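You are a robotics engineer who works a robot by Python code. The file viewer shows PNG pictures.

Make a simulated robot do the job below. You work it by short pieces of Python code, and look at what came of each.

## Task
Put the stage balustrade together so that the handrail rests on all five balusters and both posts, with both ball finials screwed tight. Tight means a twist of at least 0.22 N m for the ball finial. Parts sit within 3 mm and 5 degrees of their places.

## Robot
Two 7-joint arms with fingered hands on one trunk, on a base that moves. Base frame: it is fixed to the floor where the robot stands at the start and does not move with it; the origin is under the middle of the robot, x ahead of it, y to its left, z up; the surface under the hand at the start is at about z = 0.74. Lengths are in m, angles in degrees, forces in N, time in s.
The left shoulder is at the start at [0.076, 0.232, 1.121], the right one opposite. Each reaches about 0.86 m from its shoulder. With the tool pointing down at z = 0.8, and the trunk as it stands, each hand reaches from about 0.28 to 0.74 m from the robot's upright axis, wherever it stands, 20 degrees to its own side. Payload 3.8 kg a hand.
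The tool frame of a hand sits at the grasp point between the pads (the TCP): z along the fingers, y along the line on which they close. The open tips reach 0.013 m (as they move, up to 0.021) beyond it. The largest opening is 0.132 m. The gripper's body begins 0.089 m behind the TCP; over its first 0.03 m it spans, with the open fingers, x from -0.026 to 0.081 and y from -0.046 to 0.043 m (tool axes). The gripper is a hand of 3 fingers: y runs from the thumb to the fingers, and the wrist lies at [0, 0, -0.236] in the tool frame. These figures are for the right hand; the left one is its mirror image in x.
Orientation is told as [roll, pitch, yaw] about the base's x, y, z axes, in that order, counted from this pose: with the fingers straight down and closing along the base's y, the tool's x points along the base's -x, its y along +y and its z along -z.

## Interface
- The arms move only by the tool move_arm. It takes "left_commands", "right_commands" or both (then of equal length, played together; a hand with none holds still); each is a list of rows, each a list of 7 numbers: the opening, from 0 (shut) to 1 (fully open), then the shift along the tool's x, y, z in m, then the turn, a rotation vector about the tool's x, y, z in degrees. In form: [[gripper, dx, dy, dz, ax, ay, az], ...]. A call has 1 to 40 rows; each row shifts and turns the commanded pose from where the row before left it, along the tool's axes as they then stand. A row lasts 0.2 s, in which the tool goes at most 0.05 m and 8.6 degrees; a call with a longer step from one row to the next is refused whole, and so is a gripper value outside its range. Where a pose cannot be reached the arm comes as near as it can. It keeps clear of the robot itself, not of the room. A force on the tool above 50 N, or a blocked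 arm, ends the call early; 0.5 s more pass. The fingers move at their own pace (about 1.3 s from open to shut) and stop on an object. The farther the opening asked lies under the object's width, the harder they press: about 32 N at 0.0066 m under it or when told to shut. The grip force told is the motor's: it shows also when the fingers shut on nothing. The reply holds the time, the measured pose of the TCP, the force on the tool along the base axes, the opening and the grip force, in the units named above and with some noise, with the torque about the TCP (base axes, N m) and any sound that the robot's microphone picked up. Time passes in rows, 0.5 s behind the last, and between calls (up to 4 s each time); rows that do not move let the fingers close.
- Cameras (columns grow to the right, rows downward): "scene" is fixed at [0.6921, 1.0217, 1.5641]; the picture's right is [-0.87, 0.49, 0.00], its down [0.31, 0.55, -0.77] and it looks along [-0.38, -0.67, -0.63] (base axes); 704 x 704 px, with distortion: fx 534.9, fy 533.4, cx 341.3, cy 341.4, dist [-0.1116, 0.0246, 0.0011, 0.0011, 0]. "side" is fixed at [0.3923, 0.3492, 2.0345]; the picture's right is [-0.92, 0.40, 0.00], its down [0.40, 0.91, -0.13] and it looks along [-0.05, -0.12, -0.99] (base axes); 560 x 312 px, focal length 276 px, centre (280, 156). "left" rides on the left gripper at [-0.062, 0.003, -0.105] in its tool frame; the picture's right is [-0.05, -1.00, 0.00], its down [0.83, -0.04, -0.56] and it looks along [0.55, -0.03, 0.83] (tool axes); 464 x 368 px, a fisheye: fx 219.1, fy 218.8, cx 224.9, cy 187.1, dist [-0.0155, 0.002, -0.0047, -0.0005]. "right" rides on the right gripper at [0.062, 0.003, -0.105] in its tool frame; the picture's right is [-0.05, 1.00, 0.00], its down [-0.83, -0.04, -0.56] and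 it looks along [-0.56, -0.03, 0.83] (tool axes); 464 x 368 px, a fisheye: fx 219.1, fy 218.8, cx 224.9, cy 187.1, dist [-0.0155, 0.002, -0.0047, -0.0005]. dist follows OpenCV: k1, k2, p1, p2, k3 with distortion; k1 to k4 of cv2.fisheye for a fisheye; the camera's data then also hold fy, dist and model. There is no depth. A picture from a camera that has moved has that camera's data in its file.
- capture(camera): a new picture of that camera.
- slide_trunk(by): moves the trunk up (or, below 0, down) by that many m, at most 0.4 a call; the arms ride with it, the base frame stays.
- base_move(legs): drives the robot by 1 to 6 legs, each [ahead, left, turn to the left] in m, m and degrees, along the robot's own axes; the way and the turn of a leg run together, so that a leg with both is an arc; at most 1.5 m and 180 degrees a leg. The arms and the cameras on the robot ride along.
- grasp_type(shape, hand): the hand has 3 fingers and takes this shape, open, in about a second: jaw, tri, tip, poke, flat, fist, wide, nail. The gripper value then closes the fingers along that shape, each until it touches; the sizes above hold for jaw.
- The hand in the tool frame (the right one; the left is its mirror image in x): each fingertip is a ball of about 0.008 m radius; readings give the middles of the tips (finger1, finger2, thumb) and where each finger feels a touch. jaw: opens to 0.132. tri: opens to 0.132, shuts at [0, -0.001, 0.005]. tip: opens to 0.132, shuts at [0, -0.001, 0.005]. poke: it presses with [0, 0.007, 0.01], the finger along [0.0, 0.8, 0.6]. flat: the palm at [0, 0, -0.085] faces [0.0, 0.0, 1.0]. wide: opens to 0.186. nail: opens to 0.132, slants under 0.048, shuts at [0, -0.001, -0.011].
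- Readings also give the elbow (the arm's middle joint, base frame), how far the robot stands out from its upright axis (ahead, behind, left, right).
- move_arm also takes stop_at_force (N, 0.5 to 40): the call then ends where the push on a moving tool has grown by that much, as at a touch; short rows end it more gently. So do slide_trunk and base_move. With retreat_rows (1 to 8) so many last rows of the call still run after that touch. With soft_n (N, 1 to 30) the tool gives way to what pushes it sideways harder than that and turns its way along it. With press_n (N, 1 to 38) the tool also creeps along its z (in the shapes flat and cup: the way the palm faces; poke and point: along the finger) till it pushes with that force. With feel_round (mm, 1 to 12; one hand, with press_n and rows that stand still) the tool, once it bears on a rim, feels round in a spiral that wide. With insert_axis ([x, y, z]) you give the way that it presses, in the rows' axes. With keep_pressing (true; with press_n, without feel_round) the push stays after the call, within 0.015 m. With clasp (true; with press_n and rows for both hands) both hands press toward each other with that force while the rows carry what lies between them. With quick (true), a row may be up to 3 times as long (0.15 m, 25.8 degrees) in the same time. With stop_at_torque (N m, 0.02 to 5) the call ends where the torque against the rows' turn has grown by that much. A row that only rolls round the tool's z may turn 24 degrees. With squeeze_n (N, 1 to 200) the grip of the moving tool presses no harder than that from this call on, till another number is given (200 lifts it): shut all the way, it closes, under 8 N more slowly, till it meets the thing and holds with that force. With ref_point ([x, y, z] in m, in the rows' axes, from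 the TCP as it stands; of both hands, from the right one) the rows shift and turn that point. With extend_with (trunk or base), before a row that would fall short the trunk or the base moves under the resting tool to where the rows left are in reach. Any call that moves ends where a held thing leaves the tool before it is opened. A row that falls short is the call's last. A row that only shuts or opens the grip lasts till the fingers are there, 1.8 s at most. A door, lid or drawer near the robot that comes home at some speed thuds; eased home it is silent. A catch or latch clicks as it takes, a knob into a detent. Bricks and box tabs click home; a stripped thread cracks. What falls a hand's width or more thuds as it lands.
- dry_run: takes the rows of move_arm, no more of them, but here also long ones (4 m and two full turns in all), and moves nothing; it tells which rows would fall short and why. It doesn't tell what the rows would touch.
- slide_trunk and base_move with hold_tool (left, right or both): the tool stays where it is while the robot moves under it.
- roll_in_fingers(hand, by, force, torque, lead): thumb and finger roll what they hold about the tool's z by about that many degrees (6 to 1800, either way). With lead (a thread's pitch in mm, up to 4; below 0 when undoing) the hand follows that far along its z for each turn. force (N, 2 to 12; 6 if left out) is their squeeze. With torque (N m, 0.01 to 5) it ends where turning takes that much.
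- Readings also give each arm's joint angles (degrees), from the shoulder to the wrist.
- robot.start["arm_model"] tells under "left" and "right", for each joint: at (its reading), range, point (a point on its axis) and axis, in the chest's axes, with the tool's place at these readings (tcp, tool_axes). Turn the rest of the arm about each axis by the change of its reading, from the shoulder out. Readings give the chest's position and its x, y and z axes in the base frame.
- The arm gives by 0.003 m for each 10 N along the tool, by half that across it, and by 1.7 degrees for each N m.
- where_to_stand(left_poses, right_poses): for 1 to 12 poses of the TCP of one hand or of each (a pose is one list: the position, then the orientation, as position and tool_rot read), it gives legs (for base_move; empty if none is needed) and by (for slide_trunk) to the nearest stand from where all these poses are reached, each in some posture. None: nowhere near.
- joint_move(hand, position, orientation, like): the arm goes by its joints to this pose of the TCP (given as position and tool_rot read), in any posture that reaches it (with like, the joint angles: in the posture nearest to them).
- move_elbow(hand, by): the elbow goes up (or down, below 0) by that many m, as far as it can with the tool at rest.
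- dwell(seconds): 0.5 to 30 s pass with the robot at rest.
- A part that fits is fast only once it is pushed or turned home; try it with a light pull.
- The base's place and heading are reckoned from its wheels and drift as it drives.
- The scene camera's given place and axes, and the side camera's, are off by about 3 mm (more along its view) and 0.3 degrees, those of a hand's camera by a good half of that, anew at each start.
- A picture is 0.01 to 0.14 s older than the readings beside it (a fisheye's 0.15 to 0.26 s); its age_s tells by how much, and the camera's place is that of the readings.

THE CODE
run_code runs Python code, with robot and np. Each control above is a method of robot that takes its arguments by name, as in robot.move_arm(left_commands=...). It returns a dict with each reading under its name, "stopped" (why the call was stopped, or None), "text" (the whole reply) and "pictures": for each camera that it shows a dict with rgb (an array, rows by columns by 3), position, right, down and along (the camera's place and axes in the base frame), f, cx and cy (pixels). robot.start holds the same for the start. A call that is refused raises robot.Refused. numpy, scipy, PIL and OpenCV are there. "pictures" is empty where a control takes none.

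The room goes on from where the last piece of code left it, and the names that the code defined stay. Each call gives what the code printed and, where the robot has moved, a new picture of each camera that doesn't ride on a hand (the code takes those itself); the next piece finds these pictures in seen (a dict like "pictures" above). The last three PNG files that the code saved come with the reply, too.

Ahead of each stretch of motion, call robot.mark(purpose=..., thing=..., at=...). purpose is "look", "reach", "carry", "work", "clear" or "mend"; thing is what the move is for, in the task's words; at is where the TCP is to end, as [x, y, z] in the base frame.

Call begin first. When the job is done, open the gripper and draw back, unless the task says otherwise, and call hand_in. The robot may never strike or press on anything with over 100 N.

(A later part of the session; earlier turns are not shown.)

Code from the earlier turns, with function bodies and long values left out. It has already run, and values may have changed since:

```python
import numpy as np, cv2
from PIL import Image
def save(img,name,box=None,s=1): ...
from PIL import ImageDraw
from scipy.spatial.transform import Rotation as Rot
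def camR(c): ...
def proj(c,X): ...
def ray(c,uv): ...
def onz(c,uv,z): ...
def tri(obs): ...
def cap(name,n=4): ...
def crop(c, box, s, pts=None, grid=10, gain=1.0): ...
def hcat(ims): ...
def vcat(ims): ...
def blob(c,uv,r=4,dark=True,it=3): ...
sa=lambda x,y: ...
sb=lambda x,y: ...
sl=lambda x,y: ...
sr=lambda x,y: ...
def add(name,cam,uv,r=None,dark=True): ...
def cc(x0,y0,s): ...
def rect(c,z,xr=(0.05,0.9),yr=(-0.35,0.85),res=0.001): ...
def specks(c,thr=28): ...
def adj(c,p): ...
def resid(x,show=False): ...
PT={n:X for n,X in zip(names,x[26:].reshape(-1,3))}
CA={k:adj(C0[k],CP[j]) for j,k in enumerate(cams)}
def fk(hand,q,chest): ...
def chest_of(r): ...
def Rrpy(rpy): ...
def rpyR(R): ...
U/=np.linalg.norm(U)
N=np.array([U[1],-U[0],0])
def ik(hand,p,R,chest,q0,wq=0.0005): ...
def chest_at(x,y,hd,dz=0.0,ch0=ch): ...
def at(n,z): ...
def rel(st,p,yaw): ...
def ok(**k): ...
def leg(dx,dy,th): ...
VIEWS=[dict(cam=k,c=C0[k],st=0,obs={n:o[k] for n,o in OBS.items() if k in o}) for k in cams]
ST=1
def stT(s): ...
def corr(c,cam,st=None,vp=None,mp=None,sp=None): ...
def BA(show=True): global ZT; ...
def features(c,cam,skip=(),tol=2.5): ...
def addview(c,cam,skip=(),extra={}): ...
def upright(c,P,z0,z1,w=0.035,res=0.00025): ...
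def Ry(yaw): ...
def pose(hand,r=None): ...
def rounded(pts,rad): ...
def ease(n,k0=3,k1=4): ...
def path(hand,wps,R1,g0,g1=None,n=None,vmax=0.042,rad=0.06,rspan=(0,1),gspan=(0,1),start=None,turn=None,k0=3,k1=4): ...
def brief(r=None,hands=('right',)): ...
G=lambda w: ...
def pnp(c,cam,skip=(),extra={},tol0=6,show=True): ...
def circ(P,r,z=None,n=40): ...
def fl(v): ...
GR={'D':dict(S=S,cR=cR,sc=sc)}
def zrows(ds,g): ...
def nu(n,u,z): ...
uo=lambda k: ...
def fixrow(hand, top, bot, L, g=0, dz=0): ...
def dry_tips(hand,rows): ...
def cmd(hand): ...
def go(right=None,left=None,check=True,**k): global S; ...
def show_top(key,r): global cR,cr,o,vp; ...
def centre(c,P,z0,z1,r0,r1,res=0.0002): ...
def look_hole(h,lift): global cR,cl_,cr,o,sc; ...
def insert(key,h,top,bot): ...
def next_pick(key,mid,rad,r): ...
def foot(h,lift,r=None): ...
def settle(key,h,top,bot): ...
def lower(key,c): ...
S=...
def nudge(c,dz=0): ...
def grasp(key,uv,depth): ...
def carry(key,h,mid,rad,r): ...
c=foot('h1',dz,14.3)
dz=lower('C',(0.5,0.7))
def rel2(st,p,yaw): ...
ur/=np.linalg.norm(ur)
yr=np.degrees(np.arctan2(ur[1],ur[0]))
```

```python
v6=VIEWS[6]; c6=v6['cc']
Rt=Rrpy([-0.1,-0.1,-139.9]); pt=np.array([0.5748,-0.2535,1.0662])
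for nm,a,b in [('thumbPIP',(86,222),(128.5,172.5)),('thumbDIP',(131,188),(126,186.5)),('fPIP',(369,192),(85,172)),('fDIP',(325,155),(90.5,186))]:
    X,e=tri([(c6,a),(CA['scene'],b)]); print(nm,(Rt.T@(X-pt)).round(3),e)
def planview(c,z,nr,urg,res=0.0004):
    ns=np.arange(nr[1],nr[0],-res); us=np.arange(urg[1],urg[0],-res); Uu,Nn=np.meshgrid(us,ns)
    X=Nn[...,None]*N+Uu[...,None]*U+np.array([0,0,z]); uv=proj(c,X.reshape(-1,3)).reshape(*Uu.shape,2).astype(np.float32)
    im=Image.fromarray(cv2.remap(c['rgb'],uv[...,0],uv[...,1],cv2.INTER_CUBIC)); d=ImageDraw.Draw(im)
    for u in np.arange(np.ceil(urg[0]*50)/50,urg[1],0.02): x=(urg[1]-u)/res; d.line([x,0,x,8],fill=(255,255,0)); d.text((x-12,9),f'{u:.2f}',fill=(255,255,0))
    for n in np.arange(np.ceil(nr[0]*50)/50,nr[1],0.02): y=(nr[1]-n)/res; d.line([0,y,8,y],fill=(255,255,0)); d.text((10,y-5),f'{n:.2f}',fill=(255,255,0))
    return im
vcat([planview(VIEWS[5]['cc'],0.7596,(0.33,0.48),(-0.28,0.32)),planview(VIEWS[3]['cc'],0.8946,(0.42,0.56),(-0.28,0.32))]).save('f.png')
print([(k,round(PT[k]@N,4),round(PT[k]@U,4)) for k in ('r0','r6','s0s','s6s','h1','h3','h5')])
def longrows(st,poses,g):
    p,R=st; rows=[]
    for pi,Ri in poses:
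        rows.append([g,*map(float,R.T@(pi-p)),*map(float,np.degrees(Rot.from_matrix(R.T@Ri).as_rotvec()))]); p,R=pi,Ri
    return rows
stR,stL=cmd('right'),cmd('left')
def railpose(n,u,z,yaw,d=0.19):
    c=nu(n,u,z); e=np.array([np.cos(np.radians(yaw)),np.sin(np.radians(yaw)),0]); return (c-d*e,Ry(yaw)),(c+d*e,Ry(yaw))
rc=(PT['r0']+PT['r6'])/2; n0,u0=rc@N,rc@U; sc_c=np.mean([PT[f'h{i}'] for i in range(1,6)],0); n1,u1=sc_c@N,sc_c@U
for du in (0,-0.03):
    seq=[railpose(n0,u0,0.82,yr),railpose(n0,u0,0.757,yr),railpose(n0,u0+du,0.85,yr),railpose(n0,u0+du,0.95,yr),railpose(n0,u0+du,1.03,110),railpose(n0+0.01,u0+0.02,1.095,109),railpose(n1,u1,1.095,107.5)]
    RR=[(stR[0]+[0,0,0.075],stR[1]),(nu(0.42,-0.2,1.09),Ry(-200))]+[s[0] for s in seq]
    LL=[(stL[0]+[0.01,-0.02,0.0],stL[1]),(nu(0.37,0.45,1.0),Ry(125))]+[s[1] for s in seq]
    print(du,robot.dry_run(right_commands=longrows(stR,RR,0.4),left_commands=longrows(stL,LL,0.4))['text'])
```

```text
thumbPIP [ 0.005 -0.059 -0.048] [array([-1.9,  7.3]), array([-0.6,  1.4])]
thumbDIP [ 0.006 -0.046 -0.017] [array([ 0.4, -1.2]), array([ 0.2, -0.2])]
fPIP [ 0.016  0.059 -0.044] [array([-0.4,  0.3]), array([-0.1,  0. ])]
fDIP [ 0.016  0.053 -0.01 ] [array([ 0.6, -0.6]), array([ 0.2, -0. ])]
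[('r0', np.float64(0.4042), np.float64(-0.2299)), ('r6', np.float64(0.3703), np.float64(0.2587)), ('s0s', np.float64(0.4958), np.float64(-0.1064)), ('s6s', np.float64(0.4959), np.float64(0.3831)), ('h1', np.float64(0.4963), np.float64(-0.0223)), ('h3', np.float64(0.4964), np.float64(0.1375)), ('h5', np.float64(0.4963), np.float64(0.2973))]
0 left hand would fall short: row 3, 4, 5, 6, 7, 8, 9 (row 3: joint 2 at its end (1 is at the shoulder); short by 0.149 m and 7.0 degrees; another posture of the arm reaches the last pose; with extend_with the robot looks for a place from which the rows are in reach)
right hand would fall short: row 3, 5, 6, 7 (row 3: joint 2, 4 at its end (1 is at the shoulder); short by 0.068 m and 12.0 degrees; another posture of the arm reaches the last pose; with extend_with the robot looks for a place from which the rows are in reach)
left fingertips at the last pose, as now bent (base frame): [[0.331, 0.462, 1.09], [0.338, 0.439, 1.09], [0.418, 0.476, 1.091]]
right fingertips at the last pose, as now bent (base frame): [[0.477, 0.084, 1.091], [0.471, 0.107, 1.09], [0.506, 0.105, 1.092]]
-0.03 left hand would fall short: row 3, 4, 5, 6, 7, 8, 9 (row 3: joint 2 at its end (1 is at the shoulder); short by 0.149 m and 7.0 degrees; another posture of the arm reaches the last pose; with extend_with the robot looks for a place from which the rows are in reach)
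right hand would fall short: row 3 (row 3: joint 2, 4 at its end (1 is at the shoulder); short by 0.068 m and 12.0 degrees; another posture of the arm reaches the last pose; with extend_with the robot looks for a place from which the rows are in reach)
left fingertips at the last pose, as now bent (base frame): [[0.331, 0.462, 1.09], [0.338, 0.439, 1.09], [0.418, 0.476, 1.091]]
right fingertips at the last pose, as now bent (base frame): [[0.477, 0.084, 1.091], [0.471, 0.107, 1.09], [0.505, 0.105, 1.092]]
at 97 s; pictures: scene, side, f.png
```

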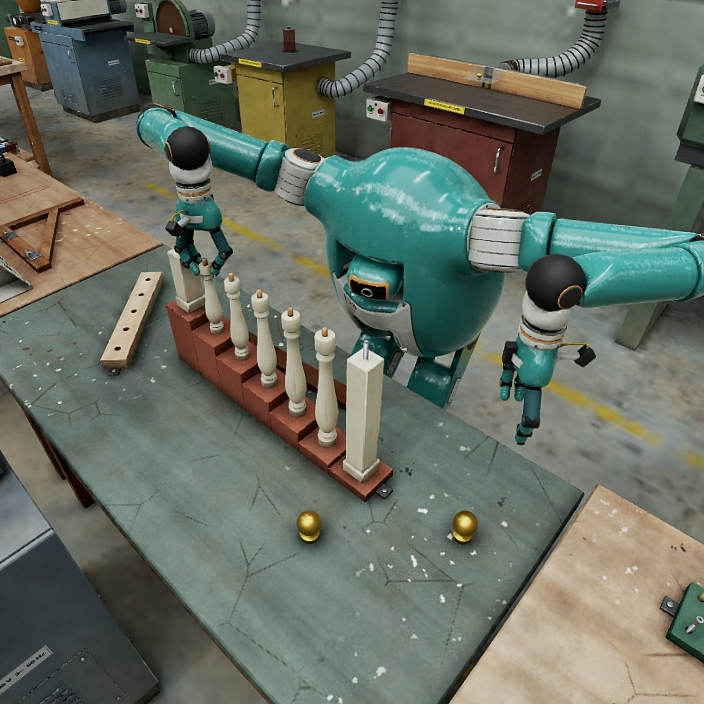

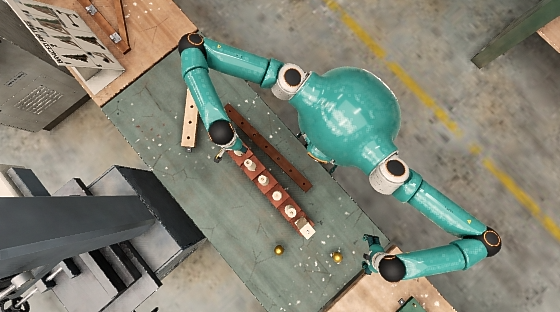

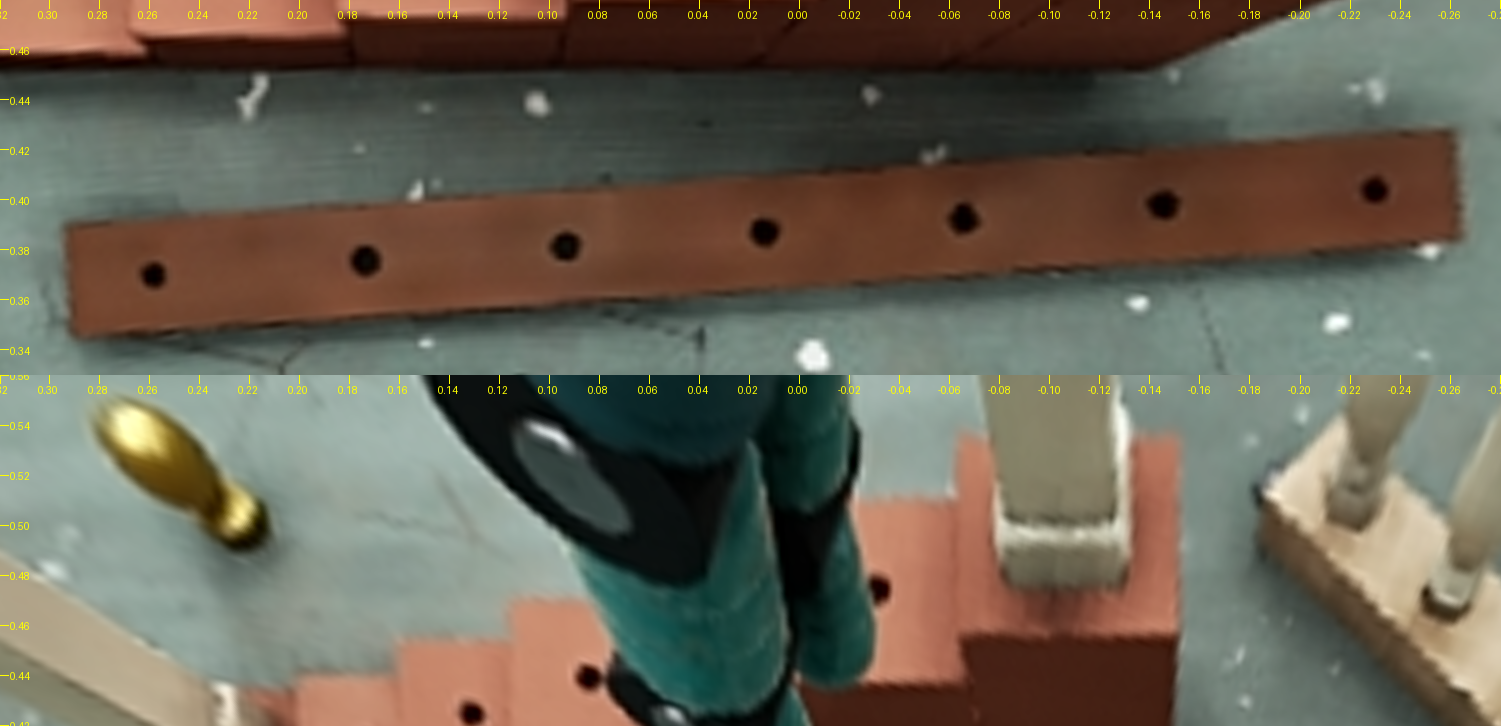

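```python
robot.mark(purpose='clear',thing='shortest baluster',at=fl(pose('right')[0]+[0,0,0.08]))
go([[G(0.05),0,0,0,0,0,0]],check=False)
S=robot.slide_trunk(by=0.08); brief(hands=('right','left'))
print({k:S[k] for k in('trunk travel left (down, up)','robot x, y, heading','chest position','chest axes','right_elbow','left_elbow')})
for h in('left','right'):
    p,R,pts=fk(h,S[h+'_joint angles'],chest_of(S)); print(h,p.round(3),'shoulder',pts[1].round(3),(pts[1]@N).round(3),(pts[1]@U).round(3))
cR=cap('right'); cL=cap('left'); cr,o,vp=pnp(cR,'right',skip=('h',)); cl_,ol,vl=pnp(cL,'left',skip=('h',))
sc=corr(cap('scene'),'scene')
hcat([upright(sc,PT[f'h{i}'],0.76,1.07) for i in range(1,6)]).save('f.png')
crop(cr,(0,0,464,368),3,grid=0,pts=proj(cr,[at(f'h{i}',1.03) for i in range(1,6)]+[PT['s0s'],PT['s0t']])).save('g.png')
```

```text
t 97.9 stopped: None
right [0.4785 0.1274 1.0228] [   0.5   -0.2 -140. ] F [-0.1, 0.0, -0.2] M [0.0, 0.0, 0.01] open 0.0497 grip 0.1 q [123.0, 88.4, -70.7, 128.5, -63.1, 95.6, -38.2]
  | left_mean force: [0.08, 0.01, 0.02]
  | right_mean force: [-0.16, 0.23, 0.69]
  | right joints allow a turn about the tool's z of: [210.0, -140.0]
t 99.4 stopped: None
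right [0.4784 0.1263 1.1003] [   0.4   -0.3 -140. ] F [0.2, 0.3, -0.2] M [0.01, -0.01, 0.03] open 0.0502 grip 0.0 q [85.5, 72.7, -46.6, 118.2, -72.4, 107.2, -39.6]
left [0.1886 0.6812 1.0485] [ 2.000e-01 -1.000e-01  1.448e+02] F [-0.5, -0.1, 0.2] M [0.04, 0.02, 0.01] open 0.0705 grip 0.1 q [66.6, 111.9, -50.7, 126.1, -69.1, 85.5, 67.9]
{'trunk travel left (down, up)': [-0.479, 0.003], 'robot x, y, heading': [0.0508, 0.2006, 21.9], 'chest position': [0.0402, 0.198, 1.1813], 'chest axes': [[0.9191, 0.3675, -0.1419], [-0.3713, 0.9285, 0.0], [0.1317, 0.0527, 0.9899]], 'right_elbow': [0.4518, -0.1507, 1.2411], 'left_elbow': [-0.1086, 0.7239, 1.2974]}
left [0.19  0.682 1.049] shoulder [-0.011  0.435  1.187] 0.12 0.418
right [0.479 0.129 1.101] shoulder [ 0.168 -0.007  1.193] 0.158 -0.057
right n 26 med 0.05 vp [ 0.38  2.06 -0.71 -0.02 -0.08  0.08]
left n 16 med 0.05 vp [-1.19 -0.05 -3.3  -0.15  0.23 -0.01]
at 99 s; pictures: scene, side, f.png, g.png
```

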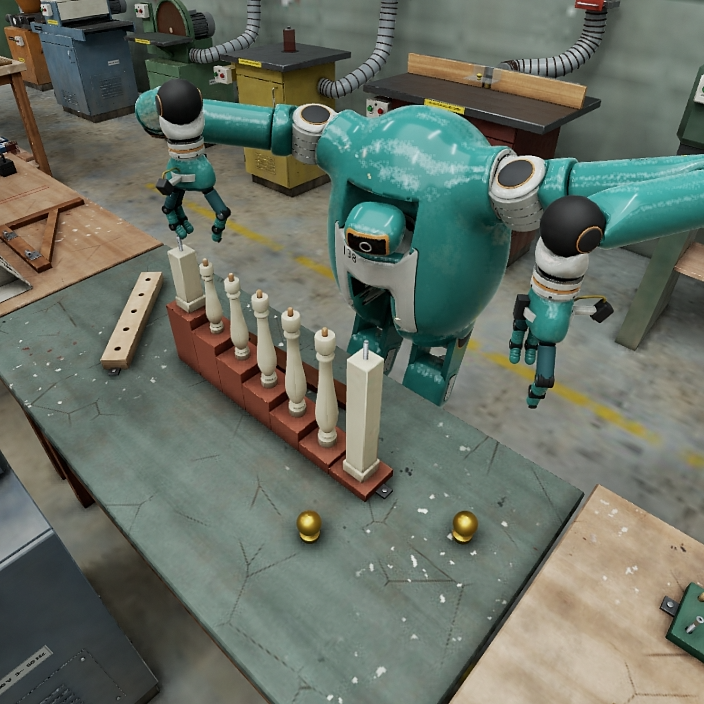

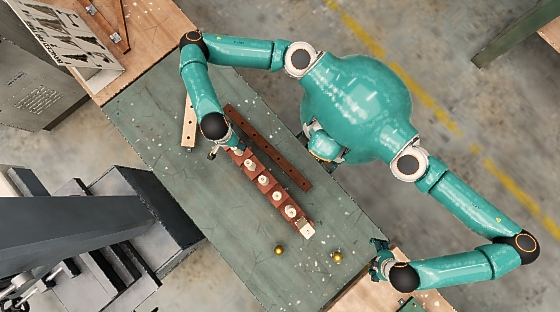

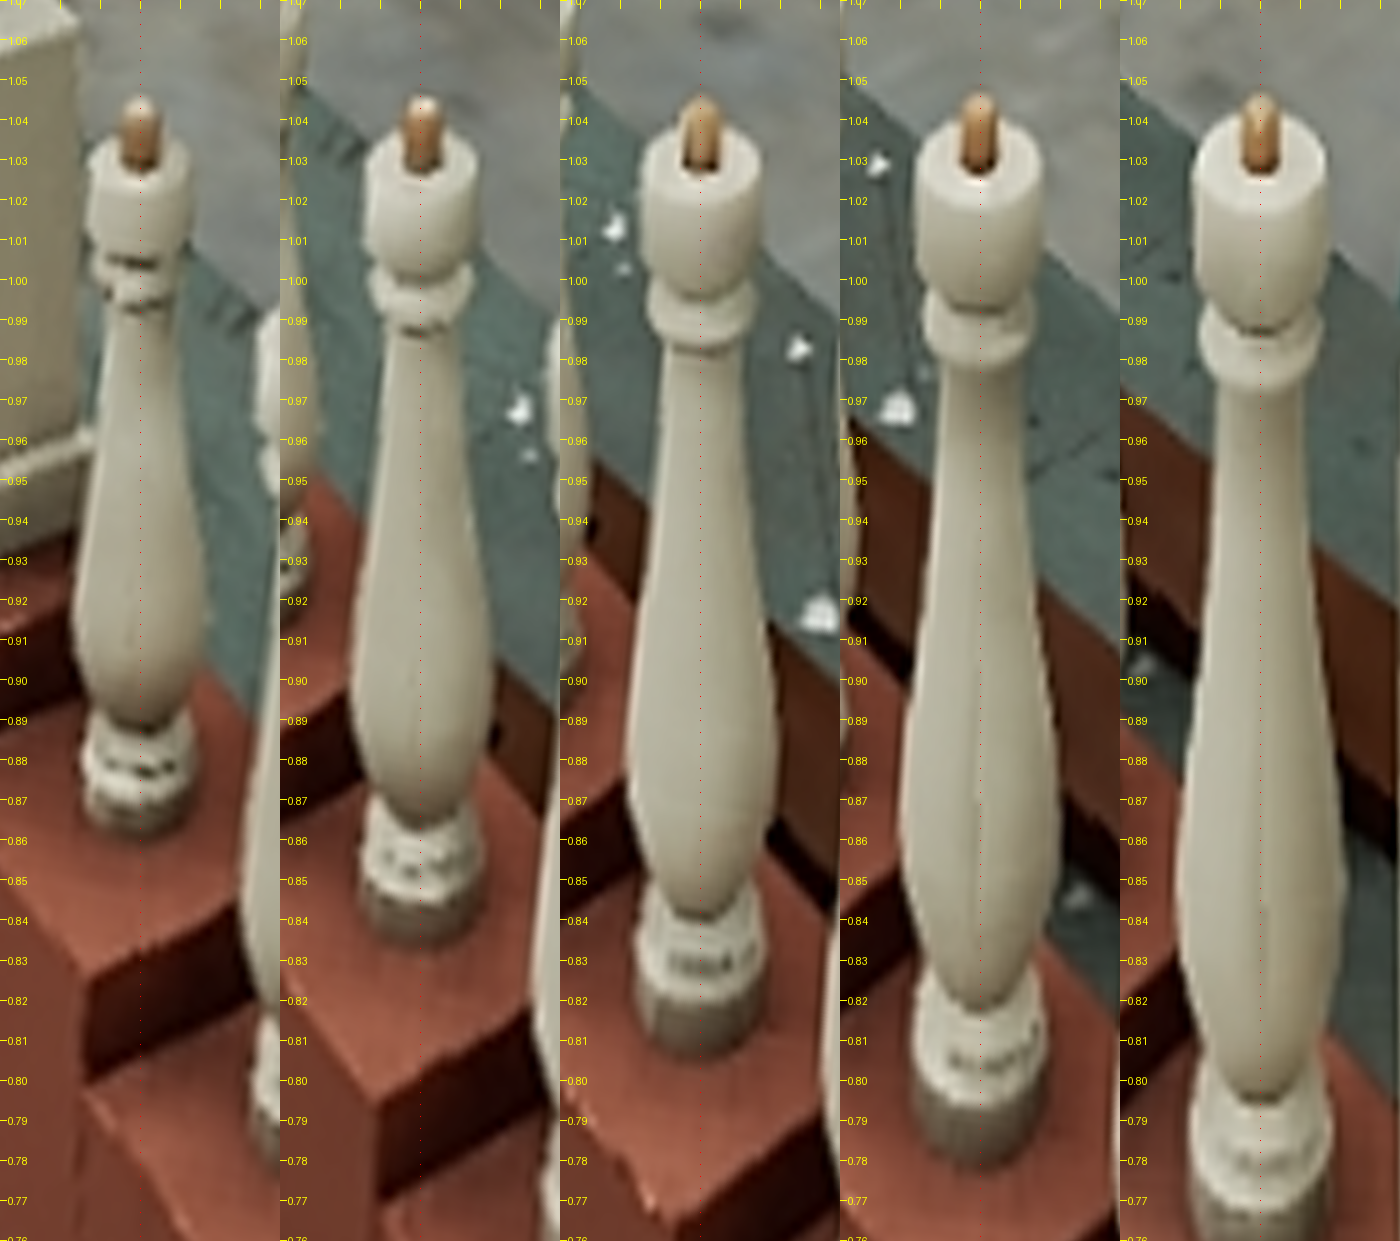

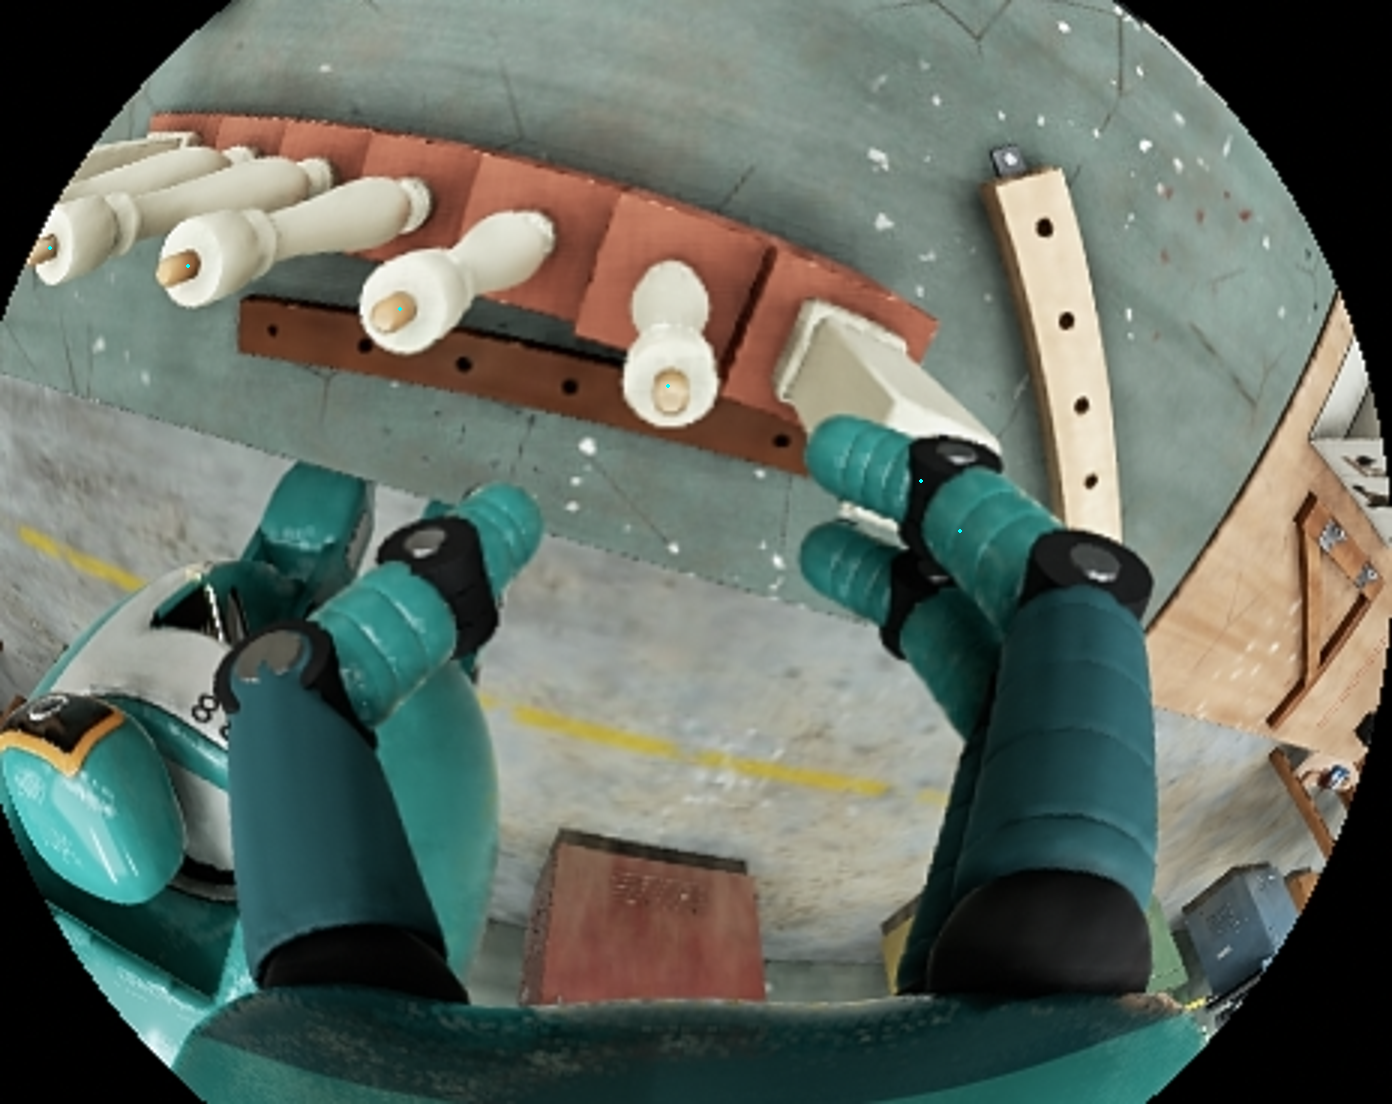

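```python
DG=0.193; GW=G(0.066)
stR,stL=cmd('right'),cmd('left')
(pR,_),(pL,_)=railpose(n0,u0,0.795,yr,DG)
def both(n=None):
    rr=path('right',[nu(0.405,-0.195,1.105),pR+[0,0,0.1]-0.008*U,pR],Ry(yr),G(0.05),GW,rad=[0.06,0.05],start=stR,rspan=(0,0.7),n=n)
    ll=path('left',[nu(0.378,0.25,1.05),pL+[0,0,0.1],pL],Ry(yr),G(0.07),GW,rad=[0.1,0.05],start=stL,rspan=(0,0.6),n=n)
    return rr,ll
rr,ll=both(); n=max(len(rr),len(ll)); rr,ll=both(n); print(n)
seq=[railpose(n0,u0,0.757,yr,DG),railpose(n0,u0,0.85,yr,DG),railpose(n0,u0,0.95,yr,DG),railpose(n0,u0,1.03,111,DG),railpose(n0+0.005,u0+0.01,1.085,110,DG),railpose(n0+0.04,u0+0.05,1.095,109,DG),railpose(n1,u1,1.095,107.5,DG),railpose(n1,u1,1.047,107.5,DG)]
print(robot.dry_run(right_commands=rr+longrows((pR,Ry(yr)),[s[0] for s in seq],GW),left_commands=ll+longrows((pL,Ry(yr)),[s[1] for s in seq],GW))['text'])
```

```text
22
left hand would fall short: row 26, 27 (row 26: the arm would meet the robot's body; short by 0.009 m and 0.0 degrees; another posture of the arm reaches the last pose; with extend_with the robot looks for a place from which the rows are in reach)
left fingertips at the last pose, as now bent (base frame): [[0.33, 0.465, 1.041], [0.338, 0.442, 1.041], [0.417, 0.479, 1.042]]
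right fingertips at the last pose, as now bent (base frame): [[0.462, 0.076, 1.042], [0.454, 0.099, 1.042], [0.522, 0.108, 1.043]]
at 99 s; pictures: scene, side
```

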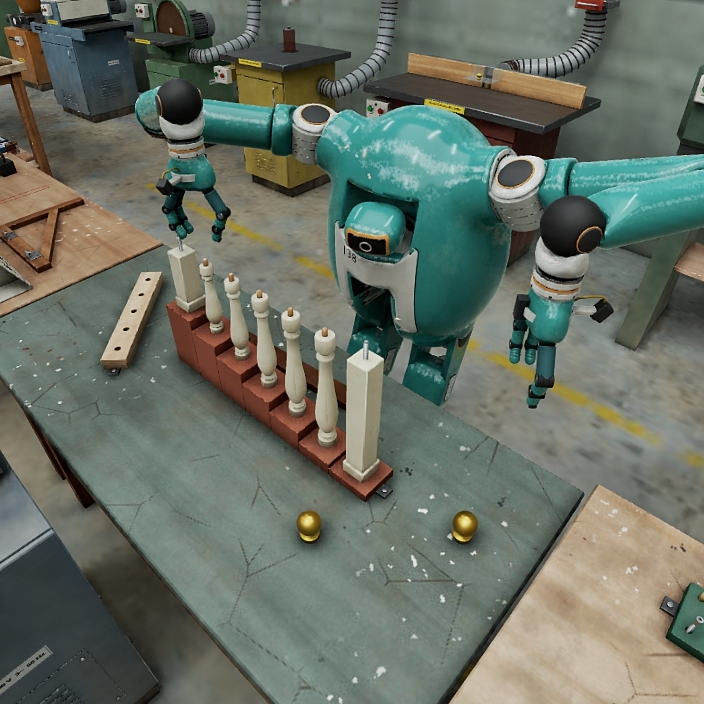

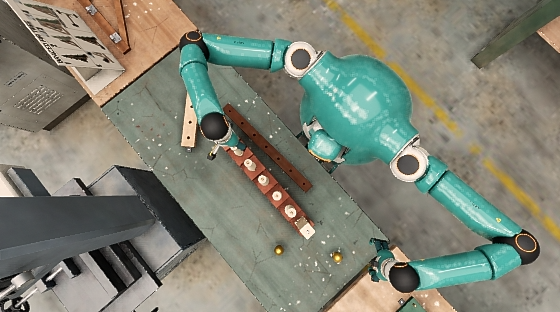

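```python
def simulate(hand,rows,st,q=None):
    q=np.array(S[hand+'_joint angles'] if q is None else q,float); chs=chest_of(S); p,R=st; out=[]
    for r in rows:
        p=p+R@np.array(r[1:4]); R=R@Rot.from_rotvec(np.radians(r[4:])).as_matrix()
        q,e,a=ik(hand,p,R,chs,q); out.append((p.copy(),q.copy(),fk(hand,q,chs)[2],e))
    return out
def segdist(a,b,c,d):
    t=np.linspace(0,1,30)[:,None]; A=a+(b-a)*t; C=c+(d-c)*t
    return np.linalg.norm(A[:,None]-C[None],axis=2).min()
def clear(pts,top=1.062):
    obs=[(at('s0s',0.75),at('s0s',1.03),0.03),(at('s6s',0.75),at('s6s',1.03),0.03),(at('s0s',1.03),at('s0s',top),0.004),(at('s6s',1.03),at('s6s',top),0.004)]+[(PT[f'h{i}'],at(f'h{i}',1.04),0.018) for i in range(1,6)]
    return min(segdist(a,b,c,d)-r-0.05 for a,b in((pts[1],pts[3]),(pts[3],pts[5])) for c,d,r in obs)
for hand,rows,st in(('left',ll,stL),('right',rr,stR)):
    for p,q,pts,e in simulate(hand,rows+zrows([0.038],GW),st)[3::3]+simulate(hand,rows+zrows([0.038],GW),st)[-1:]:
        print(hand,p.round(3),q.round(0),'elbow n,u,z',np.round([pts[3]@N,pts[3]@U,pts[3][2]],3),'clear',round(clear(pts),3),round(e,4))
seq=[railpose(n0,u0,0.757,yr,DG),railpose(n0,u0,0.80,yr,DG),railpose(0.392,u0,0.90,109,DG),railpose(0.397,u0,1.0,107.5,DG),railpose(0.398,u0,1.06,107.5,DG),railpose(0.41,u0+0.015,1.095,107.5,DG),railpose(0.44,u0+0.05,1.10,107.5,DG),railpose(n1,u1,1.095,107.5,DG),railpose(n1,u1,1.047,107.5,DG)]
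print(robot.dry_run(right_commands=rr+longrows((pR,Ry(yr)),[s[0] for s in seq],GW),left_commands=ll+longrows((pL,Ry(yr)),[s[1] for s in seq],GW))['text'])
```

```text
left [0.211 0.6   1.05 ] [ 73. 100. -47. 135. -70.  91.  81.] elbow n,u,z [0.177 0.725 1.273] clear 0.227 0.0
left [0.237 0.512 1.05 ] [ 82.  80. -49. 139. -71.  96.  96.] elbow n,u,z [0.279 0.695 1.246] clear 0.2 0.0
left [0.264 0.423 1.049] [ 91.  60. -55. 136. -73.  98. 106.] elbow n,u,z [0.371 0.619 1.238] clear 0.188 0.0
left [0.286 0.347 1.007] [ 93.  42. -63. 131. -82.  95. 108.] elbow n,u,z [0.422 0.539 1.212] clear 0.136 0.0
left [0.292 0.318 0.921] [ 86.  34. -74. 128. -97.  91. 110.] elbow n,u,z [0.431 0.509 1.156] clear 0.074 0.0
left [0.294 0.31  0.832] [  78.   30.  -83.  123. -111.   86.  109.] elbow n,u,z [0.422 0.5   1.102] clear 0.03 0.0
left [0.294 0.31  0.795] [  75.   29.  -87.  119. -115.   83.  107.] elbow n,u,z [0.415 0.499 1.081] clear 0.022 0.0
left [0.294 0.31  0.757] [  72.   28.  -90.  115. -120.   80.  106.] elbow n,u,z [0.407 0.497 1.06 ] clear 0.021 0.0
right [0.467 0.059 1.103] [ 81.  88. -44. 125. -67. 103. -25.] elbow n,u,z [ 0.315 -0.331  1.263] clear 0.217 0.0
right [ 0.453 -0.017  1.104] [ 76. 108. -45. 129. -63.  96. -16.] elbow n,u,z [ 0.215 -0.358  1.297] clear 0.236 0.0
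right [ 0.443 -0.062  1.053] [ 69. 120. -54. 134. -66.  82.  -2.] elbow n,u,z [ 0.155 -0.354  1.32 ] clear 0.205 0.0
right [ 0.441 -0.059  0.976] [ 61. 117. -61. 137. -78.  70.  27.] elbow n,u,z [ 0.175 -0.359  1.308] clear 0.141 0.0
right [ 0.438 -0.056  0.899] [ 54. 109. -67. 137. -92.  62.  45.] elbow n,u,z [ 0.208 -0.366  1.277] clear 0.083 0.0
right [ 0.436 -0.051  0.826] [  47.  100.  -72.  133. -106.   58.   52.] elbow n,u,z [ 0.239 -0.369  1.229] clear 0.045 0.0
right [ 0.436 -0.049  0.795] [  45.   95.  -74.  130. -111.   56.   54.] elbow n,u,z [ 0.25  -0.369  1.206] clear 0.039 0.0
right [ 0.436 -0.049  0.757] [  42.   91.  -75.  126. -117.   54.   56.] elbow n,u,z [ 0.259 -0.366  1.178] clear 0.039 0.0
every row is in reach
left fingertips at the last pose, as now bent (base frame): [[0.33, 0.465, 1.041], [0.338, 0.442, 1.041], [0.417, 0.479, 1.042]]
right fingertips at the last pose, as now bent (base frame): [[0.462, 0.076, 1.042], [0.454, 0.099, 1.042], [0.522, 0.108, 1.043]]
at 99 s; pictures: scene, side
```

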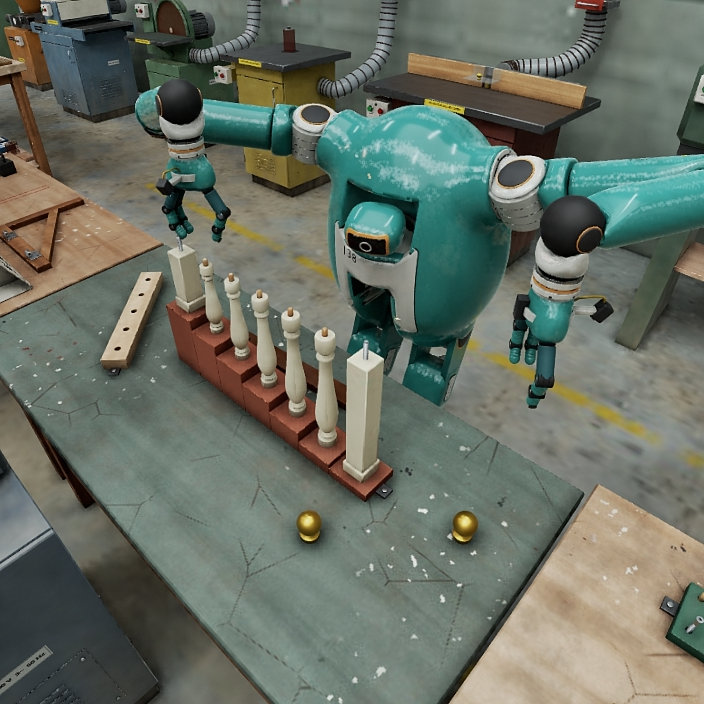

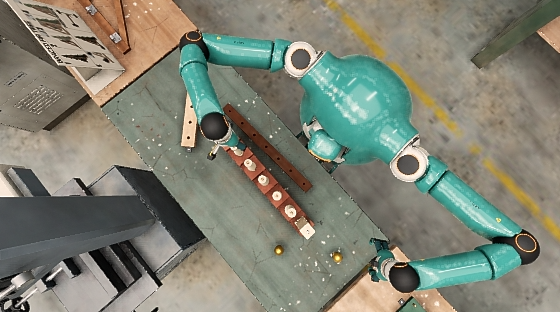

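```python
(pR,_),(pL,_)=railpose(n0,u0,0.88,yr,DG)
def both(n=None):
    rr=path('right',[nu(0.405,-0.195,1.105),pR+[0,0,0.08]-0.008*U,pR-0.004*U],Ry(yr),G(0.05),GW,rad=[0.06,0.05],start=stR,rspan=(0,0.8),n=n)
    ll=path('left',[nu(0.385,0.26,1.05),pL+[0,0,0.06]+0.008*N,pL+0.003*N],Ry(yr),G(0.07),GW,rad=[0.09,0.04],start=stL,rspan=(0,0.65),n=n)
    return rr,ll
rr,ll=both(); n=max(len(rr),len(ll)); rr,ll=both(n); print(n)
robot.mark(purpose='reach',thing='handrail',at=fl(railpose(n0,u0,0.757,yr,DG)[0][0]))
go(right=rr+zrows([0,0],GW),left=ll+zrows([0,0],GW))
for h in('left','right'):
    pts=fk(h,S[h+'_joint angles'],chest_of(S))[2]; print(h,'elbow',np.round([pts[3]@N,pts[3]@U,pts[3][2]],3),'clear',clear(pts))
cR=cap('right'); cL=cap('left'); cr,o,vp=pnp(cR,'right',skip=('h',)); cl_,ol,vl=pnp(cL,'left',skip=('h',))
RP=np.array([PT[f'r{i}'] for i in range(7)])
hcat([crop(cl_,(0,0,464,368),2,grid=0,pts=proj(cl_,RP)),crop(cr,(0,0,464,368),2,grid=0,pts=proj(cr,RP))]).save('f.png')
```

```text
20
t 104.0 stopped: None
right [ 0.4351 -0.0529  0.8798] [  0.3  -0.2 111.4] F [0.5, -0.2, 0.0] M [-0.02, 0.01, 0.0] open 0.065 grip 0.0 q [51.1, 105.5, -67.7, 136.2, -96.4, 61.7, 48.3]
left [0.296  0.3094 0.8788] [  0.   -0.2 111.4] F [-0.1, 0.6, 0.0] M [0.01, -0.02, 0.0] open 0.0661 grip 0.0 q [80.4, 31.5, -77.1, 124.6, -104.4, 90.2, 108.0]
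  | left_mean force: [0.15, 0.26, 0.16]
  | right_mean force: [0.01, 0.47, 0.11]
  | left joints allow a turn about the tool's z of: [280.0, -70.0]
  | right joints allow a turn about the tool's z of: [120.0, -220.0]
left elbow [0.422 0.503 1.123] clear 0.04801371536360606
right elbow [ 0.218 -0.368  1.261] clear 0.06836415506338987
right n 19 med 0.08 vp [-1.59 -1.64 -0.52 -0.01  0.18  0.03]
left n 15 med 0.07 vp [ 1.4  -0.05  2.04 -0.1  -0.11 -0.13]
at 104 s; pictures: scene, side, f.png
```

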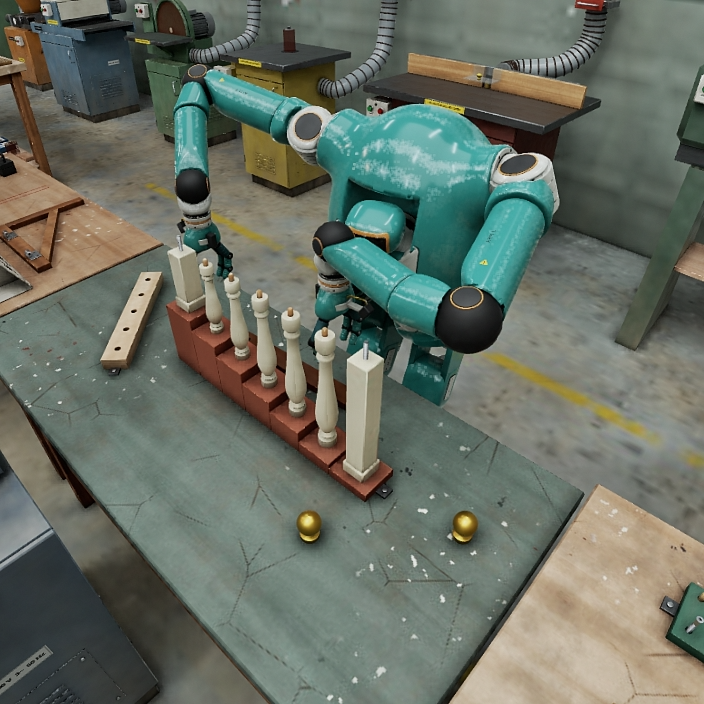

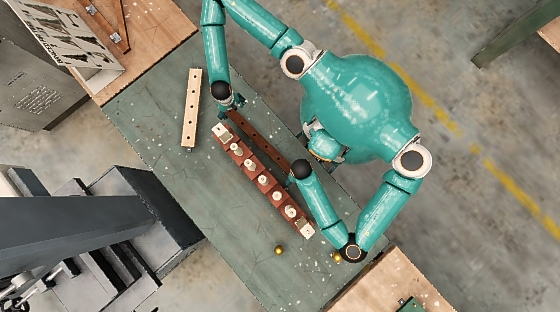

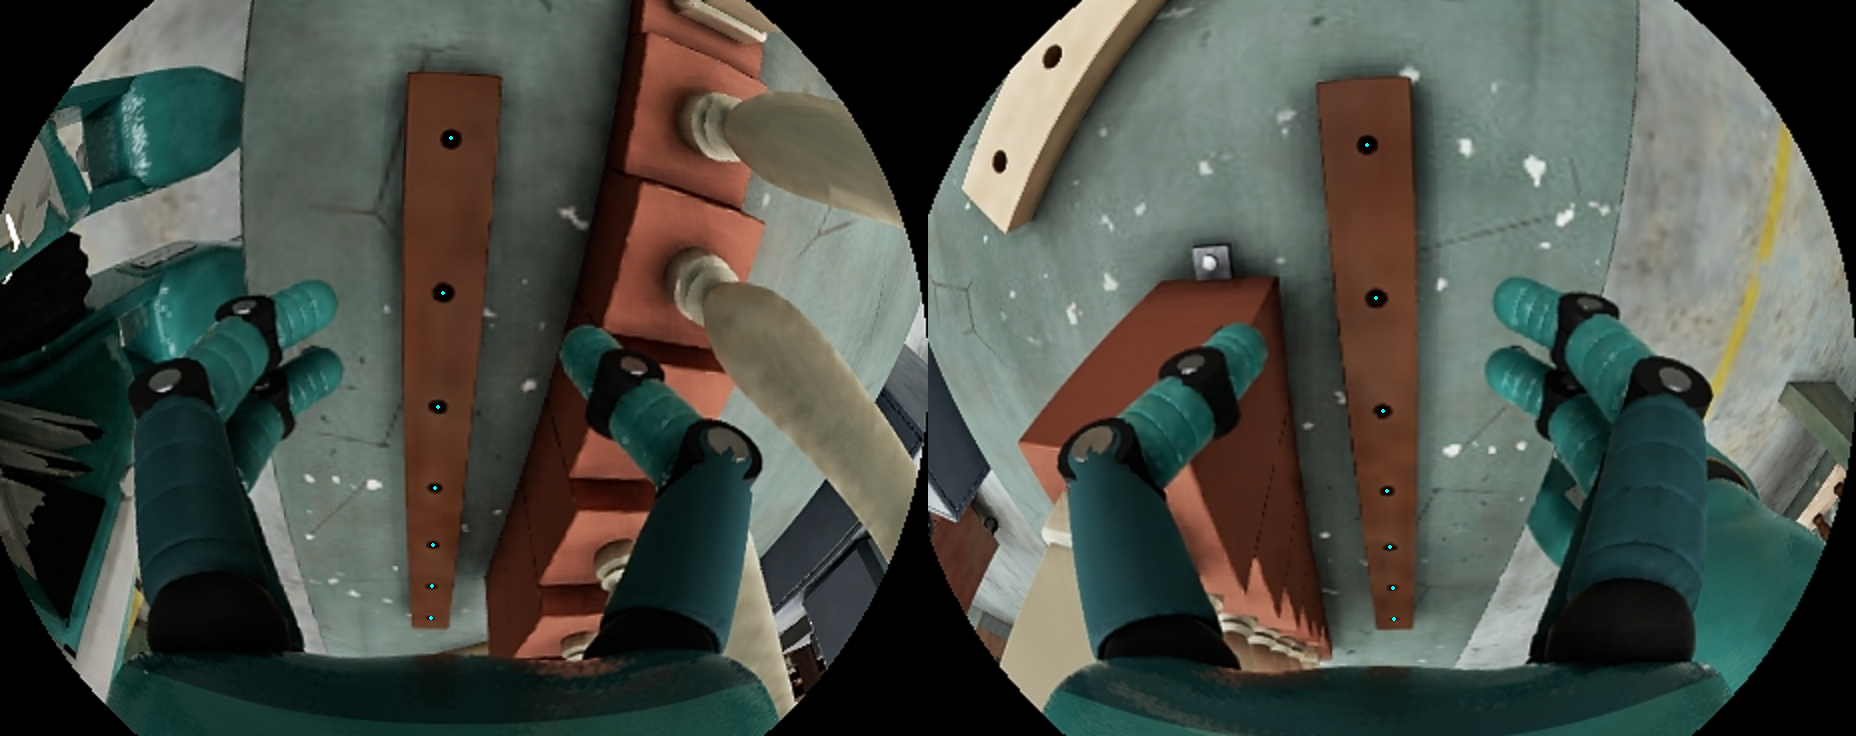

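```python
VIEWS.append(dict(cam='right',c=cR,st=ST,obs=o)); VIEWS.append(dict(cam='left',c=cL,st=ST,obs=ol))
ims=[]
for c,ks in((cl_,(6,5,4)),(cr,(0,1,2))):
    row=[]
    for k in ks:
        uv=proj(c,RP[k])[0]; row.append(crop(c,(uv[0]-14,uv[1]-14,uv[0]+14,uv[1]+14),14,grid=0,gain=2.5))
    ims.append(hcat(row))
vcat(ims).save('f.png')
for h,c,cc0 in(('left',cl_,cL),('right',cr,cR)):
    p,R=pose(h); print(h,'true cam - read cam (mm)',((c['position']-corr(cc0,h)['position'])*1000).round(1))
    st=cmd(h); print('cmd-read',((st[0]-p)*1000).round(1),rpyR(st[1]).round(2))
    p,q,pts,e=simulate(h,zrows([0.04,0.04,0.043],GW),st)[-1]; print(h,q.round(0),np.round([pts[3]@N,pts[3]@U,pts[3][2]],3),clear(pts))
```

```text
left true cam - read cam (mm) [ 1.7 -0.4 -1.7]
cmd-read [1.2 1.8 0.5] [8.0000e-02 4.0000e-02 1.1147e+02]
left [  70.   28.  -89.  114. -120.   81.  103.] [0.4   0.499 1.055] 0.024679831472933483
right true cam - read cam (mm) [ 2.  -1.1 -0.5]
cmd-read [1.5 0.7 0.4] [3.0000e-02 4.0000e-02 1.1155e+02]
right [  41.   90.  -75.  125. -116.   54.   54.] [ 0.255 -0.367  1.178] 0.041186634188818655
at 104 s; pictures: scene, side, f.png
```

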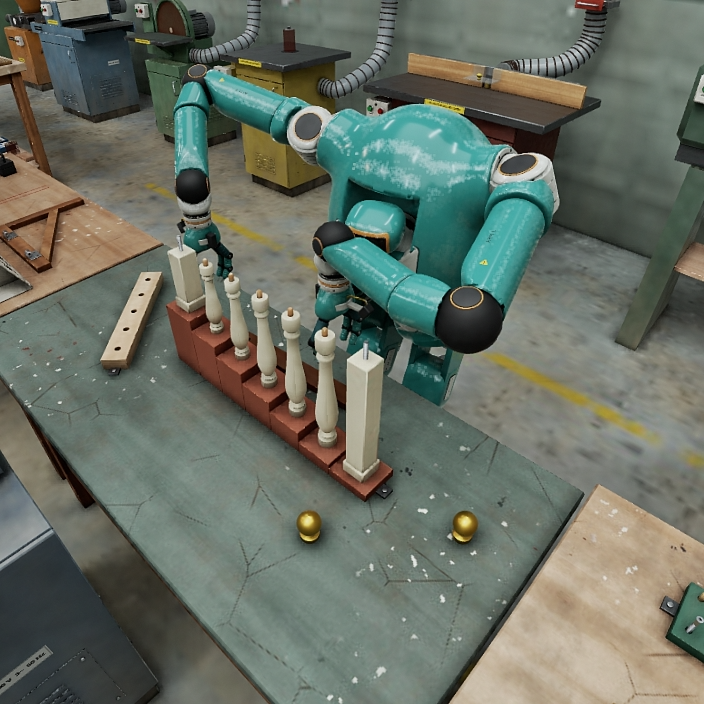

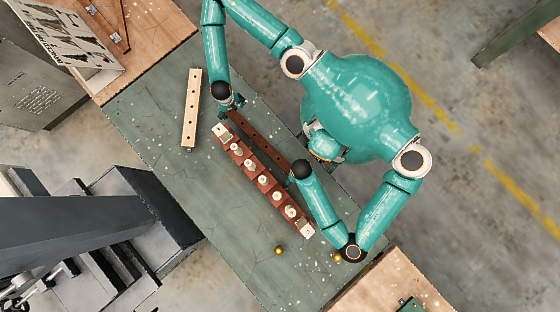

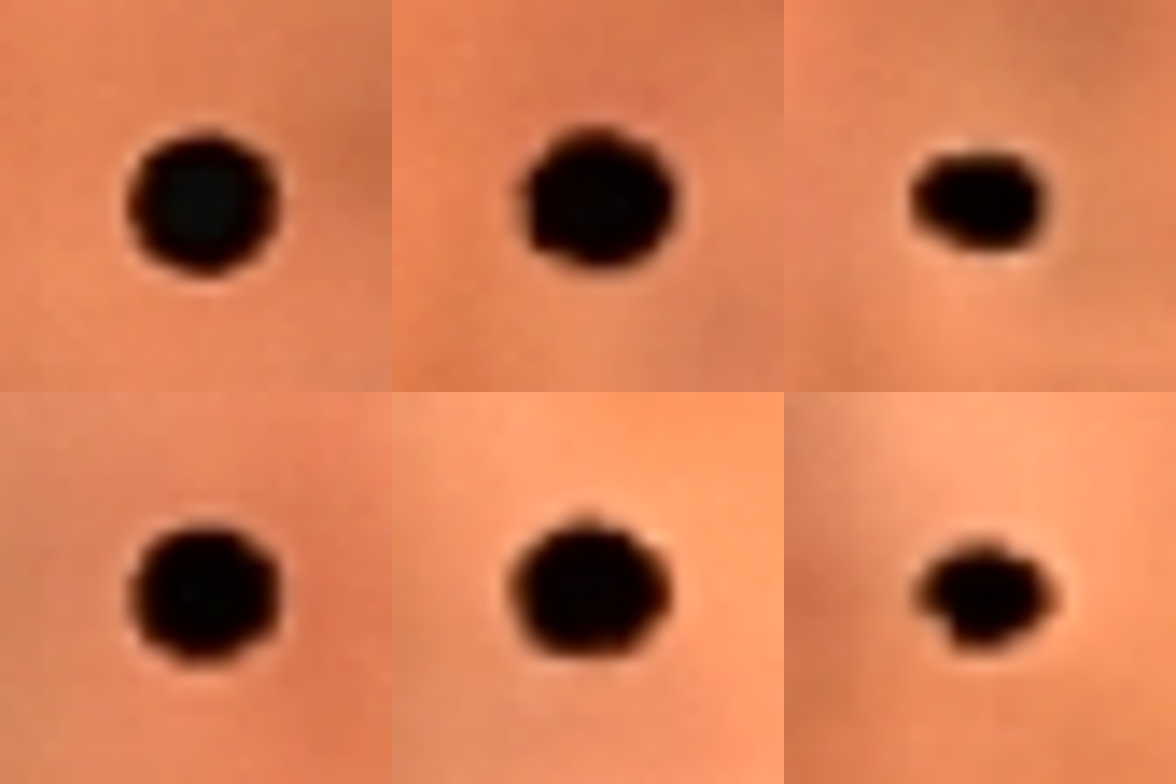

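```python
(pR,_),(pL,_)=railpose(n0,u0,0.758,yr,DG)
stR,stL=cmd('right'),cmd('left')
rr=path('right',[pR],Ry(yr),GW,G(0.062),n=8,start=stR,k0=2,k1=5); ll=path('left',[pL],Ry(yr),GW,G(0.062),n=8,start=stL,k0=2,k1=5)
robot.mark(purpose='reach',thing='handrail',at=fl(pR))
tail=[[G(0.062),0,0,0,0,0,0],[0,0,0,0,0,0,0]]
go(right=rr+tail,left=ll+tail,squeeze_n=22)
print(S['right_fingertips'],S['left_fingertips'])
for h in('left','right'):
    pts=fk(h,S[h+'_joint angles'],chest_of(S))[2]; print(h,'elbow',np.round([pts[3]@N,pts[3]@U,pts[3][2]],3),'clear',clear(pts))
cR=cap('right'); cL=cap('left'); cr,o,vp=pnp(cR,'right',skip=('h',)); cl_,ol,vl=pnp(cL,'left',skip=('h',))
GR['rail']=dict(S=S,cR=cR,cL=cL,cr=cr,cl=cl_)
hcat([crop(cl_,(0,0,464,368),2,grid=0,pts=proj(cl_,RP)),crop(cr,(0,0,464,368),2,grid=0,pts=proj(cr,RP))]).save('f.png')
```

```text
t 107.6 stopped: None
right [ 0.4363 -0.0485  0.7579] [  0.3  -0.2 111.4] F [-0.6, -0.8, 0.1] M [-0.01, -0.01, -0.03] open 0.0413 grip 21.7 q [44.7, 90.2, -78.3, 125.7, -115.8, 53.9, 55.8]
left [0.2944 0.31   0.7572] [  0.   -0.2 111.4] F [0.1, 0.1, 0.0] M [0.03, -0.02, -0.04] open 0.0405 grip 21.9 q [70.3, 27.7, -88.5, 114.8, -120.0, 81.4, 104.0]
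  | left_mean force: [-0.12, -0.07, 0.03]
  | left_touch: [[-0.0124, 0.0228, 0.005], [0.0118, 0.0224, 0.0052], [0.0004, -0.0233, 0.0035]]
  | right_mean force: [0.18, 0.22, 0.23]
  | right_touch: [[0.0124, 0.0229, 0.0043], [-0.0125, 0.0234, 0.0051], [-0.0003, -0.0239, 0.0036]]
  | left joints allow a turn about the tool's z of: [360.0, -100.0]
  | right joints allow a turn about the tool's z of: [120.0, -230.0]
[[0.012, 0.0285, 0.0057], [-0.0116, 0.0283, 0.0046], [0.0, -0.0284, 0.004]] [[-0.0116, 0.0278, 0.0043], [0.0121, 0.0285, 0.0056], [0.0005, -0.0294, 0.0044]]
left elbow [0.401 0.498 1.054] clear 0.025276028010299198
right elbow [ 0.261 -0.366  1.18 ] clear 0.039123747188055336
right n 10 med 0.14 vp [-2.67 -2.98 -0.93  0.    0.18 -0.05]
left n 6 med 0.06 vp [-0.01 -0.34 -0.23 -0.02  0.07 -0.15]
at 108 s; pictures: scene, side, f.png
```

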